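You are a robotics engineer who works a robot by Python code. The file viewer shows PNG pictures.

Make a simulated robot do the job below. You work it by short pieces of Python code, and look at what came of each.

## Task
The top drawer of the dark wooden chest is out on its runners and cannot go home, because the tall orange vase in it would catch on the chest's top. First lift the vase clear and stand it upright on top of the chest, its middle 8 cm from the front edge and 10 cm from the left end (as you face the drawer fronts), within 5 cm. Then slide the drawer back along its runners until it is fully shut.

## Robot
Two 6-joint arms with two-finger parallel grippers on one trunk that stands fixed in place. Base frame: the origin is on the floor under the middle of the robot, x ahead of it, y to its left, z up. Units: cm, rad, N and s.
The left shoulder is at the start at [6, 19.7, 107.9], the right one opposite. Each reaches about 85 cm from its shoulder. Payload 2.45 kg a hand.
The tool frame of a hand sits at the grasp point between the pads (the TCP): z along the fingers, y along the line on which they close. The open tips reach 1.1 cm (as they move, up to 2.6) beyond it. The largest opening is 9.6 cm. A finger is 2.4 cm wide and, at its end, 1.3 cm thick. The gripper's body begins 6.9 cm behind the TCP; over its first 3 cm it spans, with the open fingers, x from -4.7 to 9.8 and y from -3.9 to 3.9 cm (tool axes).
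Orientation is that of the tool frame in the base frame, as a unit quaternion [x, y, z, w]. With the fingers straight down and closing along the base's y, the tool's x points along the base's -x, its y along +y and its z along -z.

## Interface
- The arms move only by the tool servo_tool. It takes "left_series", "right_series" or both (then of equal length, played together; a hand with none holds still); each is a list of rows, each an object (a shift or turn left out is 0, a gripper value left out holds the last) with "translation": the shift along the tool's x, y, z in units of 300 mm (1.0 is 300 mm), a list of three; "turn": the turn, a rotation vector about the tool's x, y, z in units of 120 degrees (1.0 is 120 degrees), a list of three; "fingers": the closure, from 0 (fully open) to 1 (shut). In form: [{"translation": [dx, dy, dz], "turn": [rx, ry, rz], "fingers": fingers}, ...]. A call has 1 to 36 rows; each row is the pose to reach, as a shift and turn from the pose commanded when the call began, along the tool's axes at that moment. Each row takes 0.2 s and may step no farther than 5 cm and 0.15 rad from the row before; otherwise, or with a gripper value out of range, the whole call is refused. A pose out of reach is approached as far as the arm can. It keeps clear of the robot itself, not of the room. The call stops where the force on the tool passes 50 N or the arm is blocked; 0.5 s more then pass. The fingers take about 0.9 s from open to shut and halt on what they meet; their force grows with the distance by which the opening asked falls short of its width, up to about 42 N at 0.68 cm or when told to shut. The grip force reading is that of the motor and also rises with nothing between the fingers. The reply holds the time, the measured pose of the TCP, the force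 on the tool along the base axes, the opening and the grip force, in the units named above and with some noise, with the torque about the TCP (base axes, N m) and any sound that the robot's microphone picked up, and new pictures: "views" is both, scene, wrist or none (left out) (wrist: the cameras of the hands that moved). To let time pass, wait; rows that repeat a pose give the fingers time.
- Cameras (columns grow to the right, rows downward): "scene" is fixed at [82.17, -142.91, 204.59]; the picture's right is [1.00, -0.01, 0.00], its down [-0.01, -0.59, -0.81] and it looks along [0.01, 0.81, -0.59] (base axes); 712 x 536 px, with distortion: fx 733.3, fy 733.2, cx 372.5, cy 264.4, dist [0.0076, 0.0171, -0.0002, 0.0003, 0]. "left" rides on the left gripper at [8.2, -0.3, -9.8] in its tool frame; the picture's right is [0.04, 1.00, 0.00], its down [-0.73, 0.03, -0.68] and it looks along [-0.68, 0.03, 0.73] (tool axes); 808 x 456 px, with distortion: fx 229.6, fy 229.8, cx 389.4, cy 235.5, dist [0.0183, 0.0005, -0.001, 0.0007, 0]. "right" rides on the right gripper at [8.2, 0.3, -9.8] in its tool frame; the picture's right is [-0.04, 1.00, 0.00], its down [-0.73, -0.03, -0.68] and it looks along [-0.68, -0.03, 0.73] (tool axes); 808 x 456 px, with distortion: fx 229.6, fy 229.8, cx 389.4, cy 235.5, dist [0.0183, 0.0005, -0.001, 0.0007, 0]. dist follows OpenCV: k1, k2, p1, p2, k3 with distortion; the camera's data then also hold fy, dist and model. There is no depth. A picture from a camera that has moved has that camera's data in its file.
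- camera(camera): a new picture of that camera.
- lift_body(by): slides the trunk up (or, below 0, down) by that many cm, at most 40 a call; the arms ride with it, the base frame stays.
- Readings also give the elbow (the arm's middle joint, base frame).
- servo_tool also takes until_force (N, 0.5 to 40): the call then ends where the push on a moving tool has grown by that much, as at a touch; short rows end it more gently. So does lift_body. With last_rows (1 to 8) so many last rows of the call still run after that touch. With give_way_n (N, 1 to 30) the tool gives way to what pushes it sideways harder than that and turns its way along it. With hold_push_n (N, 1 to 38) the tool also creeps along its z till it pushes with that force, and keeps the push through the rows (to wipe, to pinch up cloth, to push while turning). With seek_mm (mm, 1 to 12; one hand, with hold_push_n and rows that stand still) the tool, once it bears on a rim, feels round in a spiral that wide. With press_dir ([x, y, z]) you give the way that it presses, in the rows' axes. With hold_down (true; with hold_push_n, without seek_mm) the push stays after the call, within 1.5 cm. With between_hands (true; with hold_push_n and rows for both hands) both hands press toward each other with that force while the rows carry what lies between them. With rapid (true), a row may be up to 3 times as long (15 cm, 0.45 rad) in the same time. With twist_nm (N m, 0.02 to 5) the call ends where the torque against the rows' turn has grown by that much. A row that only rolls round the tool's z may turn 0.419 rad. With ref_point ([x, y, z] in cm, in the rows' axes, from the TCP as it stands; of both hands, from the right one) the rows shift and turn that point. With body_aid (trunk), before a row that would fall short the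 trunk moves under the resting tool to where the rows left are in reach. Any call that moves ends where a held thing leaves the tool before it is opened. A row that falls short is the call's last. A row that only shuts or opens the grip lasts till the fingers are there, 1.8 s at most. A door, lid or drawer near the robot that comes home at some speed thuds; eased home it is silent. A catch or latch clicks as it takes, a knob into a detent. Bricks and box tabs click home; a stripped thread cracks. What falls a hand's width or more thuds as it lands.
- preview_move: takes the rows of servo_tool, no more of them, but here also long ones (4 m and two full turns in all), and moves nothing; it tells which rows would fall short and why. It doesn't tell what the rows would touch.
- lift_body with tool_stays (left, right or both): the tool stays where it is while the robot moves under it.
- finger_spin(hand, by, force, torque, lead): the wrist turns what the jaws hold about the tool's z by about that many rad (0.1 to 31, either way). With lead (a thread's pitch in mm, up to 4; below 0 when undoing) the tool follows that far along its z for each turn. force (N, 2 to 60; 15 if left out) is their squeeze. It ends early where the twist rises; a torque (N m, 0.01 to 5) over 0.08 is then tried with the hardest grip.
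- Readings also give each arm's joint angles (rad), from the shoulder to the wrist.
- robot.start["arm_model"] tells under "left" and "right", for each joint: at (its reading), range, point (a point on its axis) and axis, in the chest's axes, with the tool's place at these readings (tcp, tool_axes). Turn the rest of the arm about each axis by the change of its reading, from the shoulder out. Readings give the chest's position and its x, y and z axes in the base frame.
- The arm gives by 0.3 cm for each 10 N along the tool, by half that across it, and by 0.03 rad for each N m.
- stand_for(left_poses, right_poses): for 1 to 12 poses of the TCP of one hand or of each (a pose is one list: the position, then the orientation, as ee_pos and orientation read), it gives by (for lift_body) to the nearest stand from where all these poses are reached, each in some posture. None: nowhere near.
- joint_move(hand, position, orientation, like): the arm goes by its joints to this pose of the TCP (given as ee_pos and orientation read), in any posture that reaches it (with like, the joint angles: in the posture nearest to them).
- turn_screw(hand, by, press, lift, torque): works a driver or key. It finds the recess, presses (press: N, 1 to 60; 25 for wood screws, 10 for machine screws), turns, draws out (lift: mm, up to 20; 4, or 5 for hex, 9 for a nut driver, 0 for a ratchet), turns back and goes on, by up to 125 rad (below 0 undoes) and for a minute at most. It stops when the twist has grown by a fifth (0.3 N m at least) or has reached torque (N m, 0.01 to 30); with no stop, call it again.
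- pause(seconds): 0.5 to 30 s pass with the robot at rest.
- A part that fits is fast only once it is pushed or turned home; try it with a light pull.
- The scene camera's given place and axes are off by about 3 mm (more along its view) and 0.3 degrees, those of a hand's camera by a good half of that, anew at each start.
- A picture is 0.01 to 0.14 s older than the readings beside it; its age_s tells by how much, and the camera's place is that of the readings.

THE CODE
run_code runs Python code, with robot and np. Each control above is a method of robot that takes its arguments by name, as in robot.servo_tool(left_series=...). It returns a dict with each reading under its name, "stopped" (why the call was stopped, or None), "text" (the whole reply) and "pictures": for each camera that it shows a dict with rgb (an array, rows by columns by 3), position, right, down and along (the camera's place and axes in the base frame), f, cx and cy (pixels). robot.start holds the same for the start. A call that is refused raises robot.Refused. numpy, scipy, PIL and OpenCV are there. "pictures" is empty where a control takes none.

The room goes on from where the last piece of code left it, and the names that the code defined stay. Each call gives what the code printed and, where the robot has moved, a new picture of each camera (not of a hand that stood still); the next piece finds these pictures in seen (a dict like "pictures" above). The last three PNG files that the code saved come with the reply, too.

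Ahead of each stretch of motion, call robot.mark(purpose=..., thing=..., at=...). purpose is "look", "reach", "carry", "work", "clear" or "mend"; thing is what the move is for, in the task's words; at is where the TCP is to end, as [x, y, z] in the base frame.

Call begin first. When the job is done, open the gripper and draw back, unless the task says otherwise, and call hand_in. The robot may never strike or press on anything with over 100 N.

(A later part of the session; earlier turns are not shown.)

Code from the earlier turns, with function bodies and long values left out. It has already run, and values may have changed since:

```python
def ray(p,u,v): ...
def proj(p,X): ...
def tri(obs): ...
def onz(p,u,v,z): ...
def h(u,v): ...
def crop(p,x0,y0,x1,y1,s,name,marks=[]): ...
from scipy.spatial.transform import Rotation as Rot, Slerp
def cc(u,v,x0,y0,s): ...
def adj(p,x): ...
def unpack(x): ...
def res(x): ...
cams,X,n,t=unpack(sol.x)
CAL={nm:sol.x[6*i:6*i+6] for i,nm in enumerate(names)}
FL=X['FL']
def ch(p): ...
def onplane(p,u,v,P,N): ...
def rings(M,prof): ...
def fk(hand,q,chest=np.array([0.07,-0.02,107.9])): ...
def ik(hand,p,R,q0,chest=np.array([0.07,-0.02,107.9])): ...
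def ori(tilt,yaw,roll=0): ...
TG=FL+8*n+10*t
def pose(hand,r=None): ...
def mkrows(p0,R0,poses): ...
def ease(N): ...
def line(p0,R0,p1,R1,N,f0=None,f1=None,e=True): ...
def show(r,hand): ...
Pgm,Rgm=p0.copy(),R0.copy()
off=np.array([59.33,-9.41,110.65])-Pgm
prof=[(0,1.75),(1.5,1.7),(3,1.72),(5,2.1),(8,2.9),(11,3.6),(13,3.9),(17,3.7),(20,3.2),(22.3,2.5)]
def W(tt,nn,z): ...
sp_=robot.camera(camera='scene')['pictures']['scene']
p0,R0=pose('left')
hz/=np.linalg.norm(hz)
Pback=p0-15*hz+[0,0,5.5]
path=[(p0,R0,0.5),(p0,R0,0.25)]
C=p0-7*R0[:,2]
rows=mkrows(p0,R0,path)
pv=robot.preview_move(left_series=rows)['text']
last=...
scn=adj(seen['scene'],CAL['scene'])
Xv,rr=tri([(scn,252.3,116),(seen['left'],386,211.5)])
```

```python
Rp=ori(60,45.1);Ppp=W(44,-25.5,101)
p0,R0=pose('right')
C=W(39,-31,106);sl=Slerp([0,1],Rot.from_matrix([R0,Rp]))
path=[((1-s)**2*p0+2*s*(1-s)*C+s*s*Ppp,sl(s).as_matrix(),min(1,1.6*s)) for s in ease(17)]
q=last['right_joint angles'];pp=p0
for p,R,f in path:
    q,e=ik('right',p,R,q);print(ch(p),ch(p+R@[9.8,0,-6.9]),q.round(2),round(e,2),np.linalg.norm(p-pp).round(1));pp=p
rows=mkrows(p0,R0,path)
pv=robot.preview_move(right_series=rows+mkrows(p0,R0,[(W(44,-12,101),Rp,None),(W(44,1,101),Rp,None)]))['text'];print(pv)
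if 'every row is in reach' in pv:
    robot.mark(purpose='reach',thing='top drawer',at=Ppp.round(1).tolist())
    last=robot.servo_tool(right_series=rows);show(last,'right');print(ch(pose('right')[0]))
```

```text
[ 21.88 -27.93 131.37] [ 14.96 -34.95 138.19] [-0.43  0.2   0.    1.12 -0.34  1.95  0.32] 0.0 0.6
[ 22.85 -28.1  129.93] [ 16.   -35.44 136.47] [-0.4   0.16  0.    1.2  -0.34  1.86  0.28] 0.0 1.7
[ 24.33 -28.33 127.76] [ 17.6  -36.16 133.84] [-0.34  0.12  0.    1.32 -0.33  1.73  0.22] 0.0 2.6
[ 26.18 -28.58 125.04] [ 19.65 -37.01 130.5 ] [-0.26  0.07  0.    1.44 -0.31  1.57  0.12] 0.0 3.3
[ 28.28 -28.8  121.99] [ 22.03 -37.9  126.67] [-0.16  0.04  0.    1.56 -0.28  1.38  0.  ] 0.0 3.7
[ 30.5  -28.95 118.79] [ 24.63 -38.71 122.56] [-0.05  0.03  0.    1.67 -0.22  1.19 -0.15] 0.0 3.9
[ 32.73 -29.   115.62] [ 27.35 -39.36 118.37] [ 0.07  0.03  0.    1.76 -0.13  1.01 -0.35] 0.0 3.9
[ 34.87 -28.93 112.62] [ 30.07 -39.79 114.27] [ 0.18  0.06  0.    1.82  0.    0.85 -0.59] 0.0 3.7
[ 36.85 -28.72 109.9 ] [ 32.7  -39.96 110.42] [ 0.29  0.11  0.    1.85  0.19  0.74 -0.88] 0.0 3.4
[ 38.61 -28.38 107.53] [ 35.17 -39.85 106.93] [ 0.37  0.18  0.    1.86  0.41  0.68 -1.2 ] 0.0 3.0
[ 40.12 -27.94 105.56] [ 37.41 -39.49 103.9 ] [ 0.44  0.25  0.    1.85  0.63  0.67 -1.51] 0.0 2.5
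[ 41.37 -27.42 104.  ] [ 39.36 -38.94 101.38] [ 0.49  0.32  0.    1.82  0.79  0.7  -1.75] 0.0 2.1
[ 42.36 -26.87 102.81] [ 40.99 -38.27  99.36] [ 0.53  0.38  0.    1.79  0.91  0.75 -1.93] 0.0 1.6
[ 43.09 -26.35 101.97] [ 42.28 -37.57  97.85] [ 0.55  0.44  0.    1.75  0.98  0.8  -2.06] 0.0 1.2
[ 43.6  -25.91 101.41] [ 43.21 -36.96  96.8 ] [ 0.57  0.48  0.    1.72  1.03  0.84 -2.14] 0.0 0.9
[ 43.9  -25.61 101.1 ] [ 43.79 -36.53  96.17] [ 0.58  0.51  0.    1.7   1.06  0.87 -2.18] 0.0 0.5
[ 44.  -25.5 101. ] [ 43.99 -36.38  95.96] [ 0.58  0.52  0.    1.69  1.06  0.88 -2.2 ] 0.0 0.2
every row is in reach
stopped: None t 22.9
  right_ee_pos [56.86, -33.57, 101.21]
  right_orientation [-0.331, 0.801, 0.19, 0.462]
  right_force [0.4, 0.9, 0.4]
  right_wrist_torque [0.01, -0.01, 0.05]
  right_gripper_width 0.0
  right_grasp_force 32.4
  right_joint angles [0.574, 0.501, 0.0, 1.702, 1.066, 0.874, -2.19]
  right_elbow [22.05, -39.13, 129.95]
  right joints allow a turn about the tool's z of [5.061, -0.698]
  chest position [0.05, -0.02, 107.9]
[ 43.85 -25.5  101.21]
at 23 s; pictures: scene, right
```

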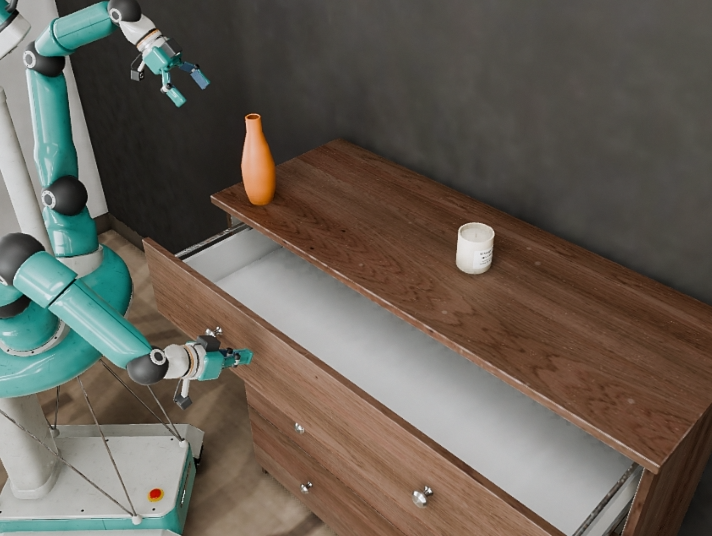

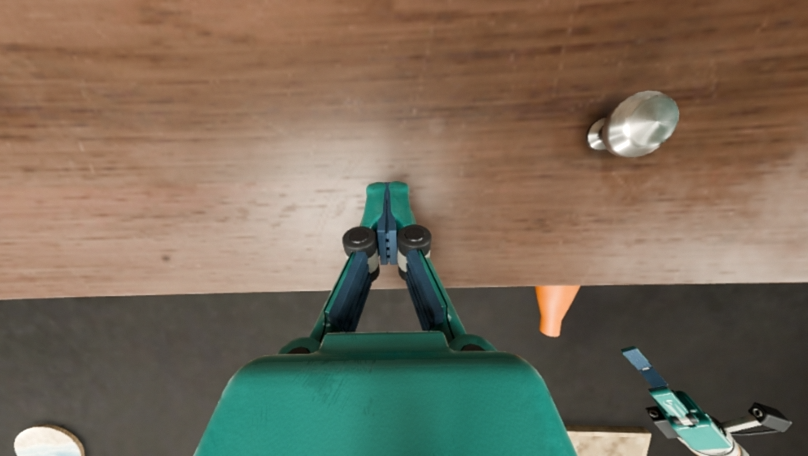

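```python
robot.mark(purpose='work',thing='top drawer',at=W(44,-1.7,101).round(1).tolist())
p0,R0=pose('right')
path=line(p0,R0,p0+20.5*n,R0,28)
last=robot.servo_tool(right_series=mkrows(p0,R0,path));show(last,'right');print(ch(pose('right')[0]));print([l for l in last['text'].splitlines() if 'sound' in l or 'heard' in l])
```

```text
stopped: None t 29.0
  right_ee_pos [70.93, -19.55, 101.22]
  right_orientation [-0.331, 0.802, 0.19, 0.46]
  right_force [-12.5, -11.0, -2.2]
  right_wrist_torque [-0.05, 0.09, 0.03]
  right_gripper_width 0.0
  right_grasp_force 35.3
  right_joint angles [0.208, 0.796, 0.0, 1.33, 1.031, 0.642, -1.866]
  right_elbow [31.91, -31.8, 125.79]
  right joints allow a turn about the tool's z of [4.887, -1.047]
  chest position [0.01, -0.12, 107.72]
[ 43.94  -5.63 101.22]
[]
at 29 s; pictures: scene, right
```

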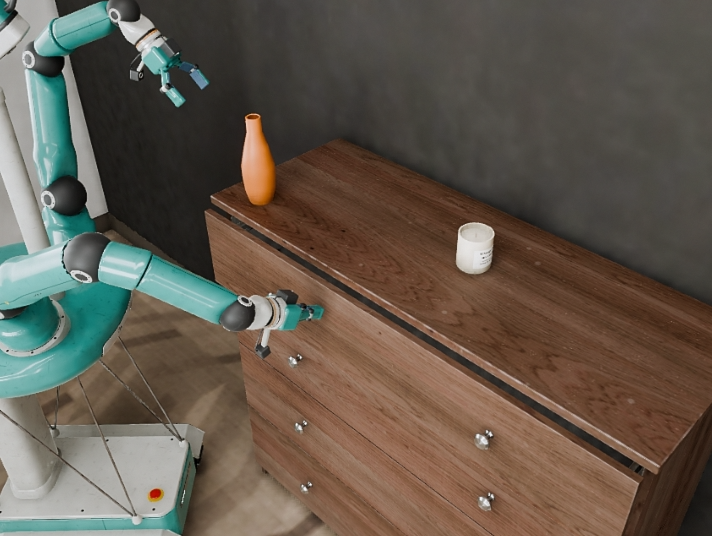

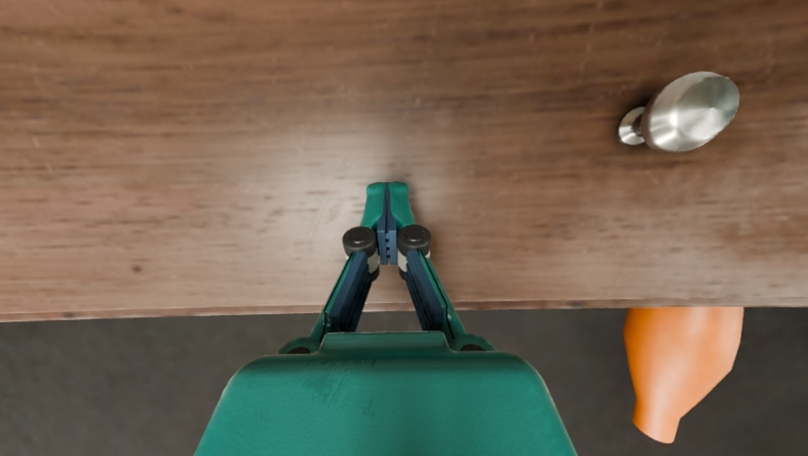

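```python
scn=adj(seen['scene'],CAL['scene'])
print('top R knob',ch(onz(scn,481.5,441,96.8)),'2nd R knob',ch(onplane(scn,484,503.5,FL+90.24*t,t)))
p0,R0=pose('right')
path=line(p0,R0,p0+6*n,R0,18,e=False)
last=robot.servo_tool(right_series=mkrows(p0,R0,path),until_force=14);print(last['text']);print(ch(pose('right')[0]))
```

```text
top R knob [90.17 -5.6  96.8 ] 2nd R knob [90.24 -1.58 73.89]
time: 32.9
left_ee_pos: [42.51, 18.93, 136.14]
left_orientation: [0.165, 0.924, -0.061, 0.34]
left_force: [0.2, -0.6, -0.5]
left_wrist_torque: [-0.04, 0.01, 0.02]
left_gripper_width: 9.58
left_grasp_force: 0.2
left_joint angles: [-0.457, -0.134, 0.0, 1.457, -0.333, 1.253, -0.003]
left_elbow: [5.04, 31.54, 139.39]
right_ee_pos: [73.97, -16.44, 101.27]
right_orientation: [-0.331, 0.802, 0.189, 0.46]
right_force: [-5.3, -4.3, 0.3]
right_wrist_torque: [0.04, 0.01, 0.03]
right_gripper_width: 0.0
right_grasp_force: 35.8
right_joint angles: [0.145, 0.888, 0.0, 1.178, 0.953, 0.63, -1.73]
right_elbow: [33.92, -30.22, 123.81]
right joints allow a turn about the tool's z of: [4.712, -1.222]
trunk travel left (down, up): [-55.4, 3.6]
chest position: [0.06, -0.07, 107.72]
chest axes: [[1.0, -0.0001, 0.0003], [0.0001, 1.0, 0.0008], [-0.0003, -0.0008, 1.0]]
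heard: click
stopped in row 17 (right hand): the force on the tool changed by as much as was asked; the commanded pose now lies on the row's line, as far along as the tool got
[ 43.9   -1.28 101.27]
at 33 s; pictures: scene, right
```

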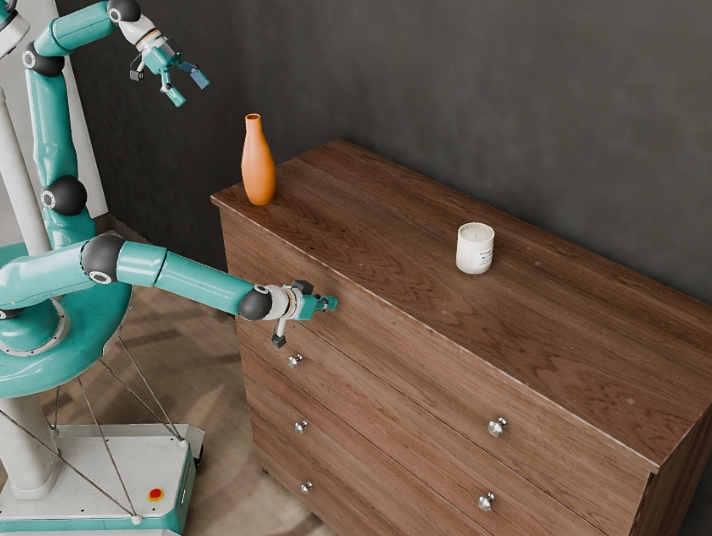

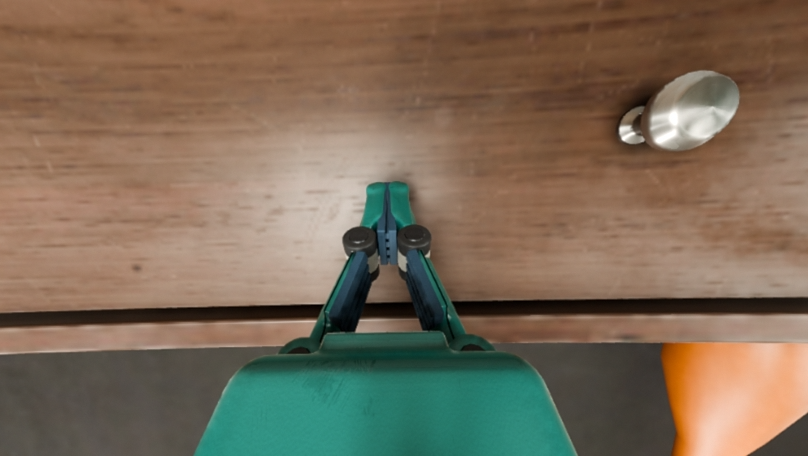

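```python
scn=adj(seen['scene'],CAL['scene'])
print('top R knob',ch(onz(scn,495,428.5,96.8)),ch(onplane(scn,495,428.5,FL+90.24*t,t)),'2nd R knob',ch(onplane(scn,484,503.5,FL+90.24*t,t)))
crop(seen['scene'],440,390,712,536,5,'c1.png')
crop(seen['scene'],190,170,360,400,5,'c2.png')
```

```text
top R knob [90.17 -1.39 96.8 ] [90.24 -1.51 96.96] 2nd R knob [90.24 -1.58 73.89]
at 33 s; pictures: c1.png, c2.png
```

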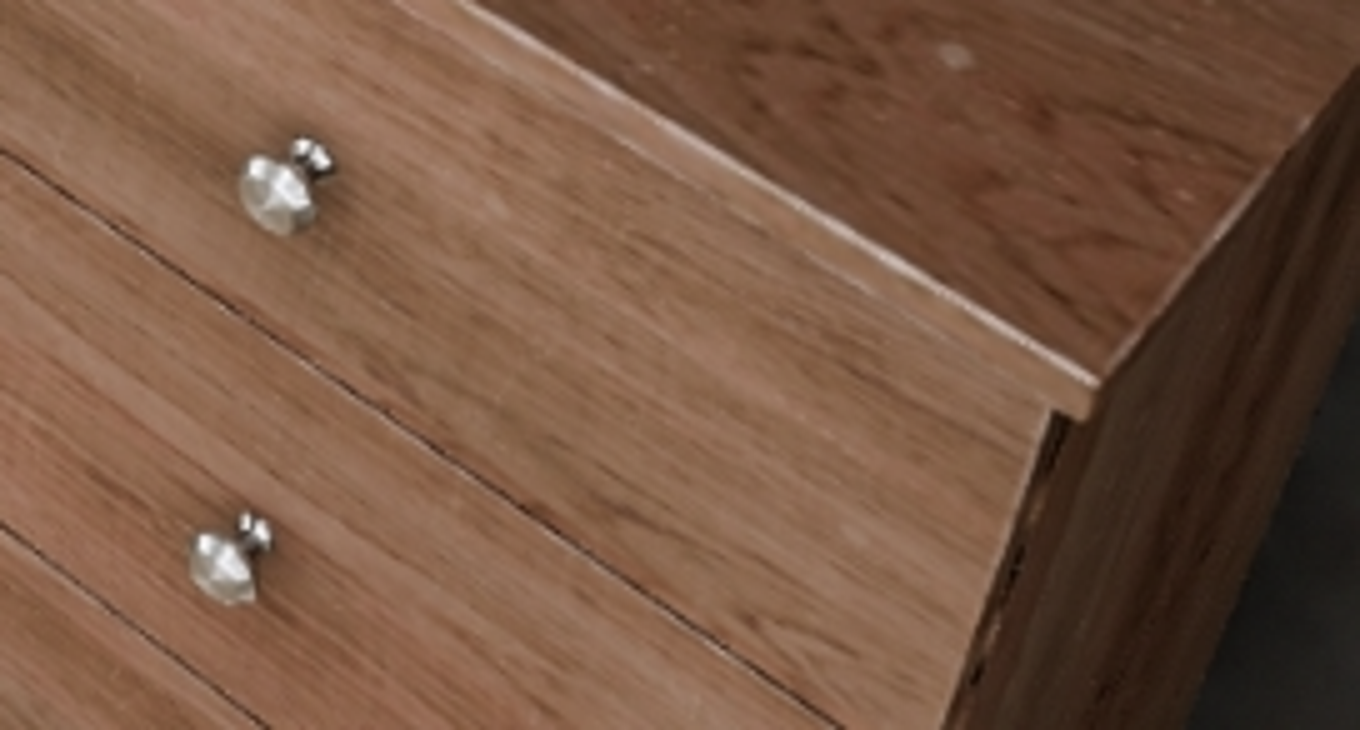

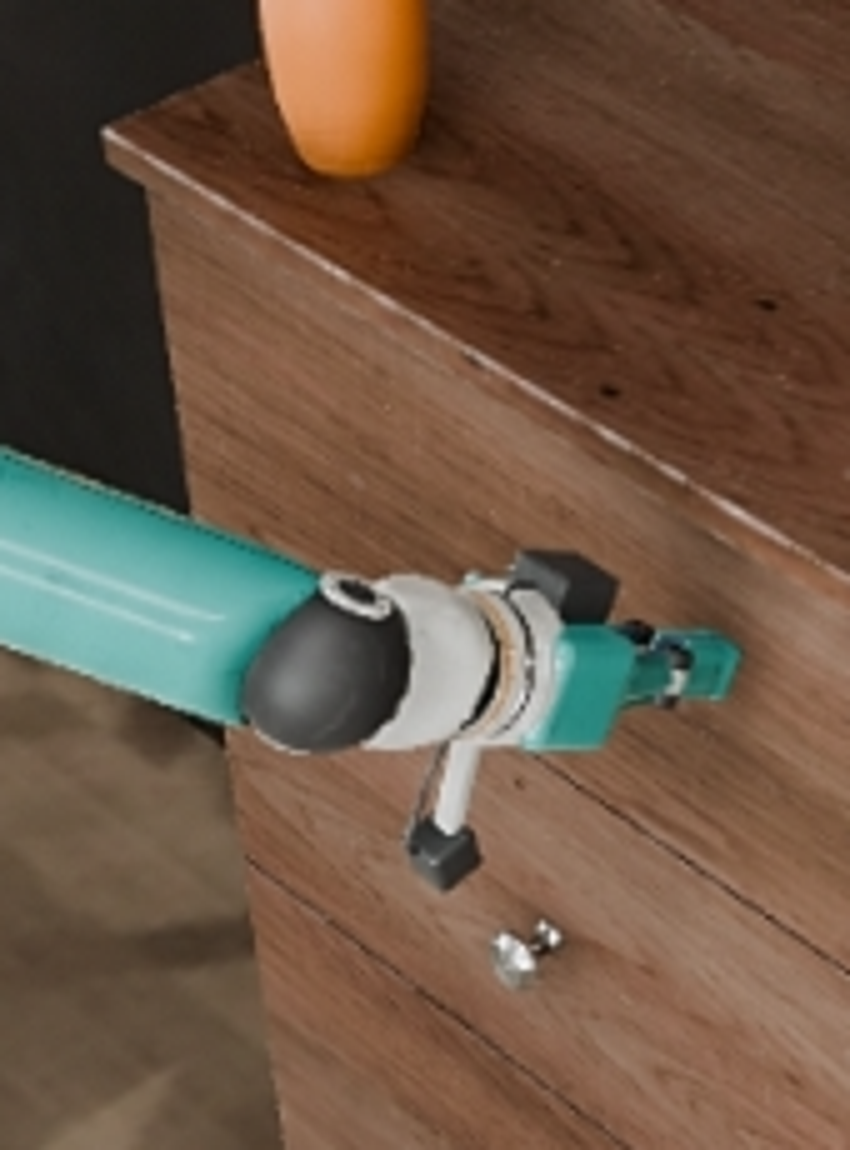

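```python
p0,R0=pose('right');Pe=p0-17*n+[0,0,5]
robot.mark(purpose='clear',thing='top drawer',at=Pe.round(1).tolist())
path=[(p,R,min(1,max(0,1.25-i/6))) for i,(p,R,f) in enumerate(line(p0,R0,Pe,R0,9))]
last=robot.servo_tool(right_series=mkrows(p0,R0,path));print(last['text'])
sp_=robot.camera(camera='scene')['pictures']['scene'];lp=robot.camera(camera='left')['pictures']['left']
crop(sp_,440,390,712,536,5,'c1.png')
V=np.array([TG[0],TG[1],132.2])
crop(sp_,200,90,310,215,6,'c2.png',proj(adj(sp_,CAL['scene']),rings(V,[prof[0],prof[-1]])))
crop(lp,300,0,480,240,4,'c3.png',proj(lp,rings(V,[prof[0],prof[-1]])))
```

```text
time: 35.1
left_ee_pos: [42.55, 19.0, 136.18]
left_orientation: [0.166, 0.924, -0.062, 0.338]
left_force: [1.4, 0.5, 0.7]
left_wrist_torque: [0.03, -0.03, 0.03]
left_gripper_width: 9.58
left_grasp_force: 0.0
left_joint angles: [-0.459, -0.134, 0.0, 1.457, -0.333, 1.253, -0.003]
left_elbow: [5.17, 31.83, 139.1]
right_ee_pos: [62.19, -28.22, 106.03]
right_orientation: [-0.333, 0.798, 0.192, 0.464]
right_force: [0.2, 0.3, 0.4]
right_wrist_torque: [0.01, -0.02, 0.01]
right_gripper_width: 9.63
right_grasp_force: 0.1
right_joint angles: [0.391, 0.511, 0.0, 1.576, 1.007, 0.81, -1.957]
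right_elbow: [23.99, -35.8, 131.11]
right joints allow a turn about the tool's z of: [4.887, -1.047]
trunk travel left (down, up): [-55.4, 3.6]
chest position: [-0.0, 0.07, 107.68]
chest axes: [[1.0, -0.0001, -0.0003], [0.0001, 1.0, -0.0001], [0.0003, 0.0001, 1.0]]
at 35 s; pictures: scene, right, c1.png, c2.png, c3.png
```

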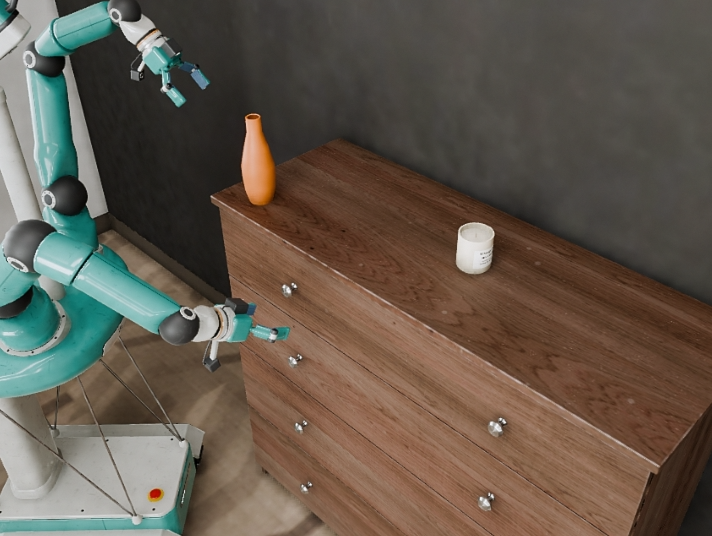

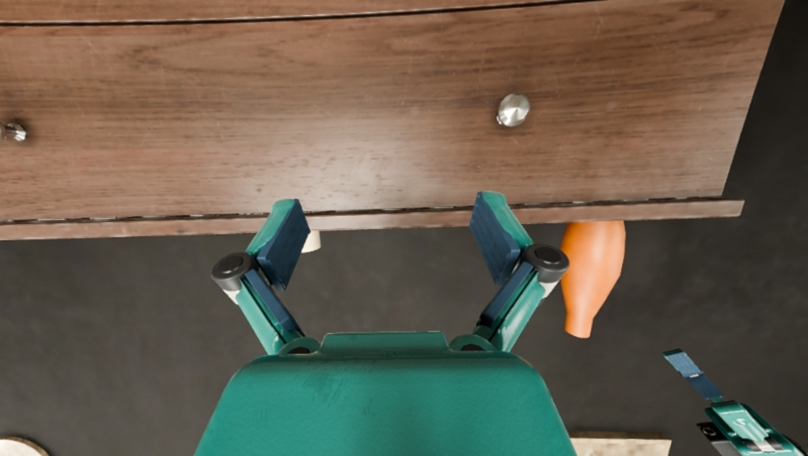

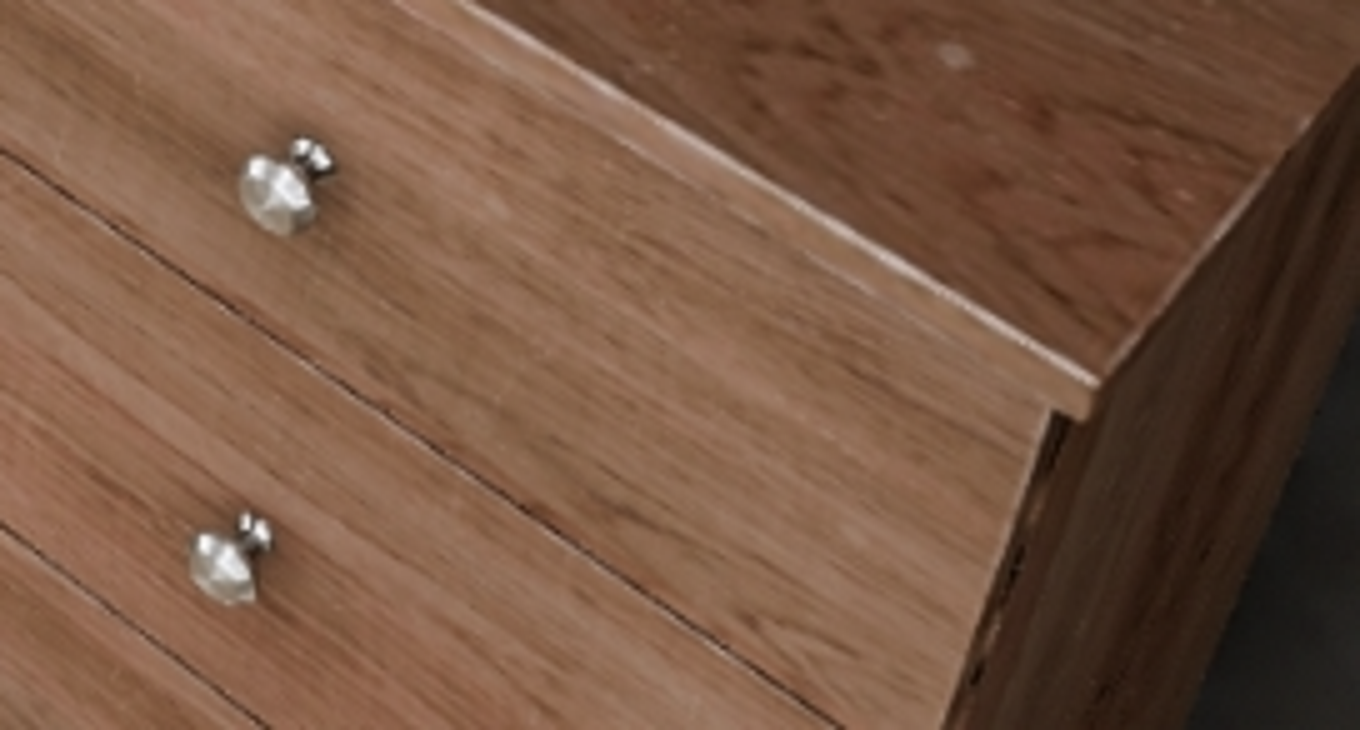

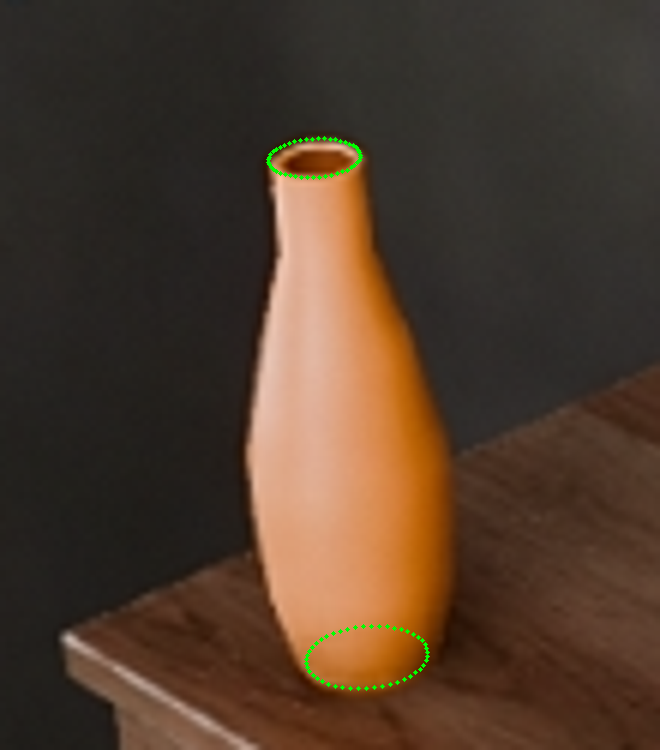

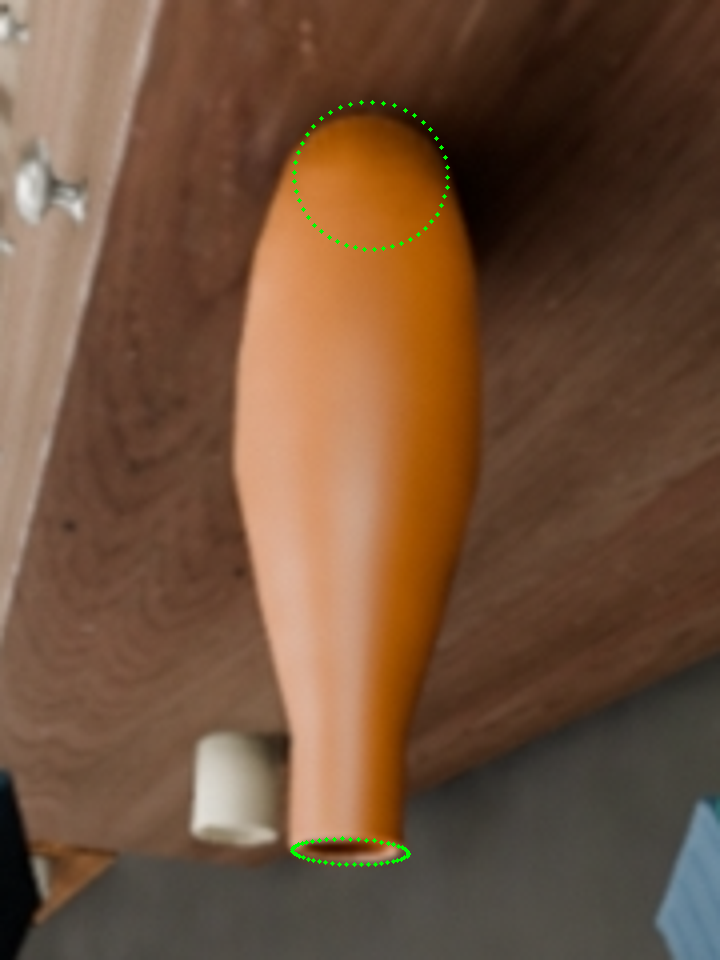

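Request:
hand_in()

```text
Handed in.
```

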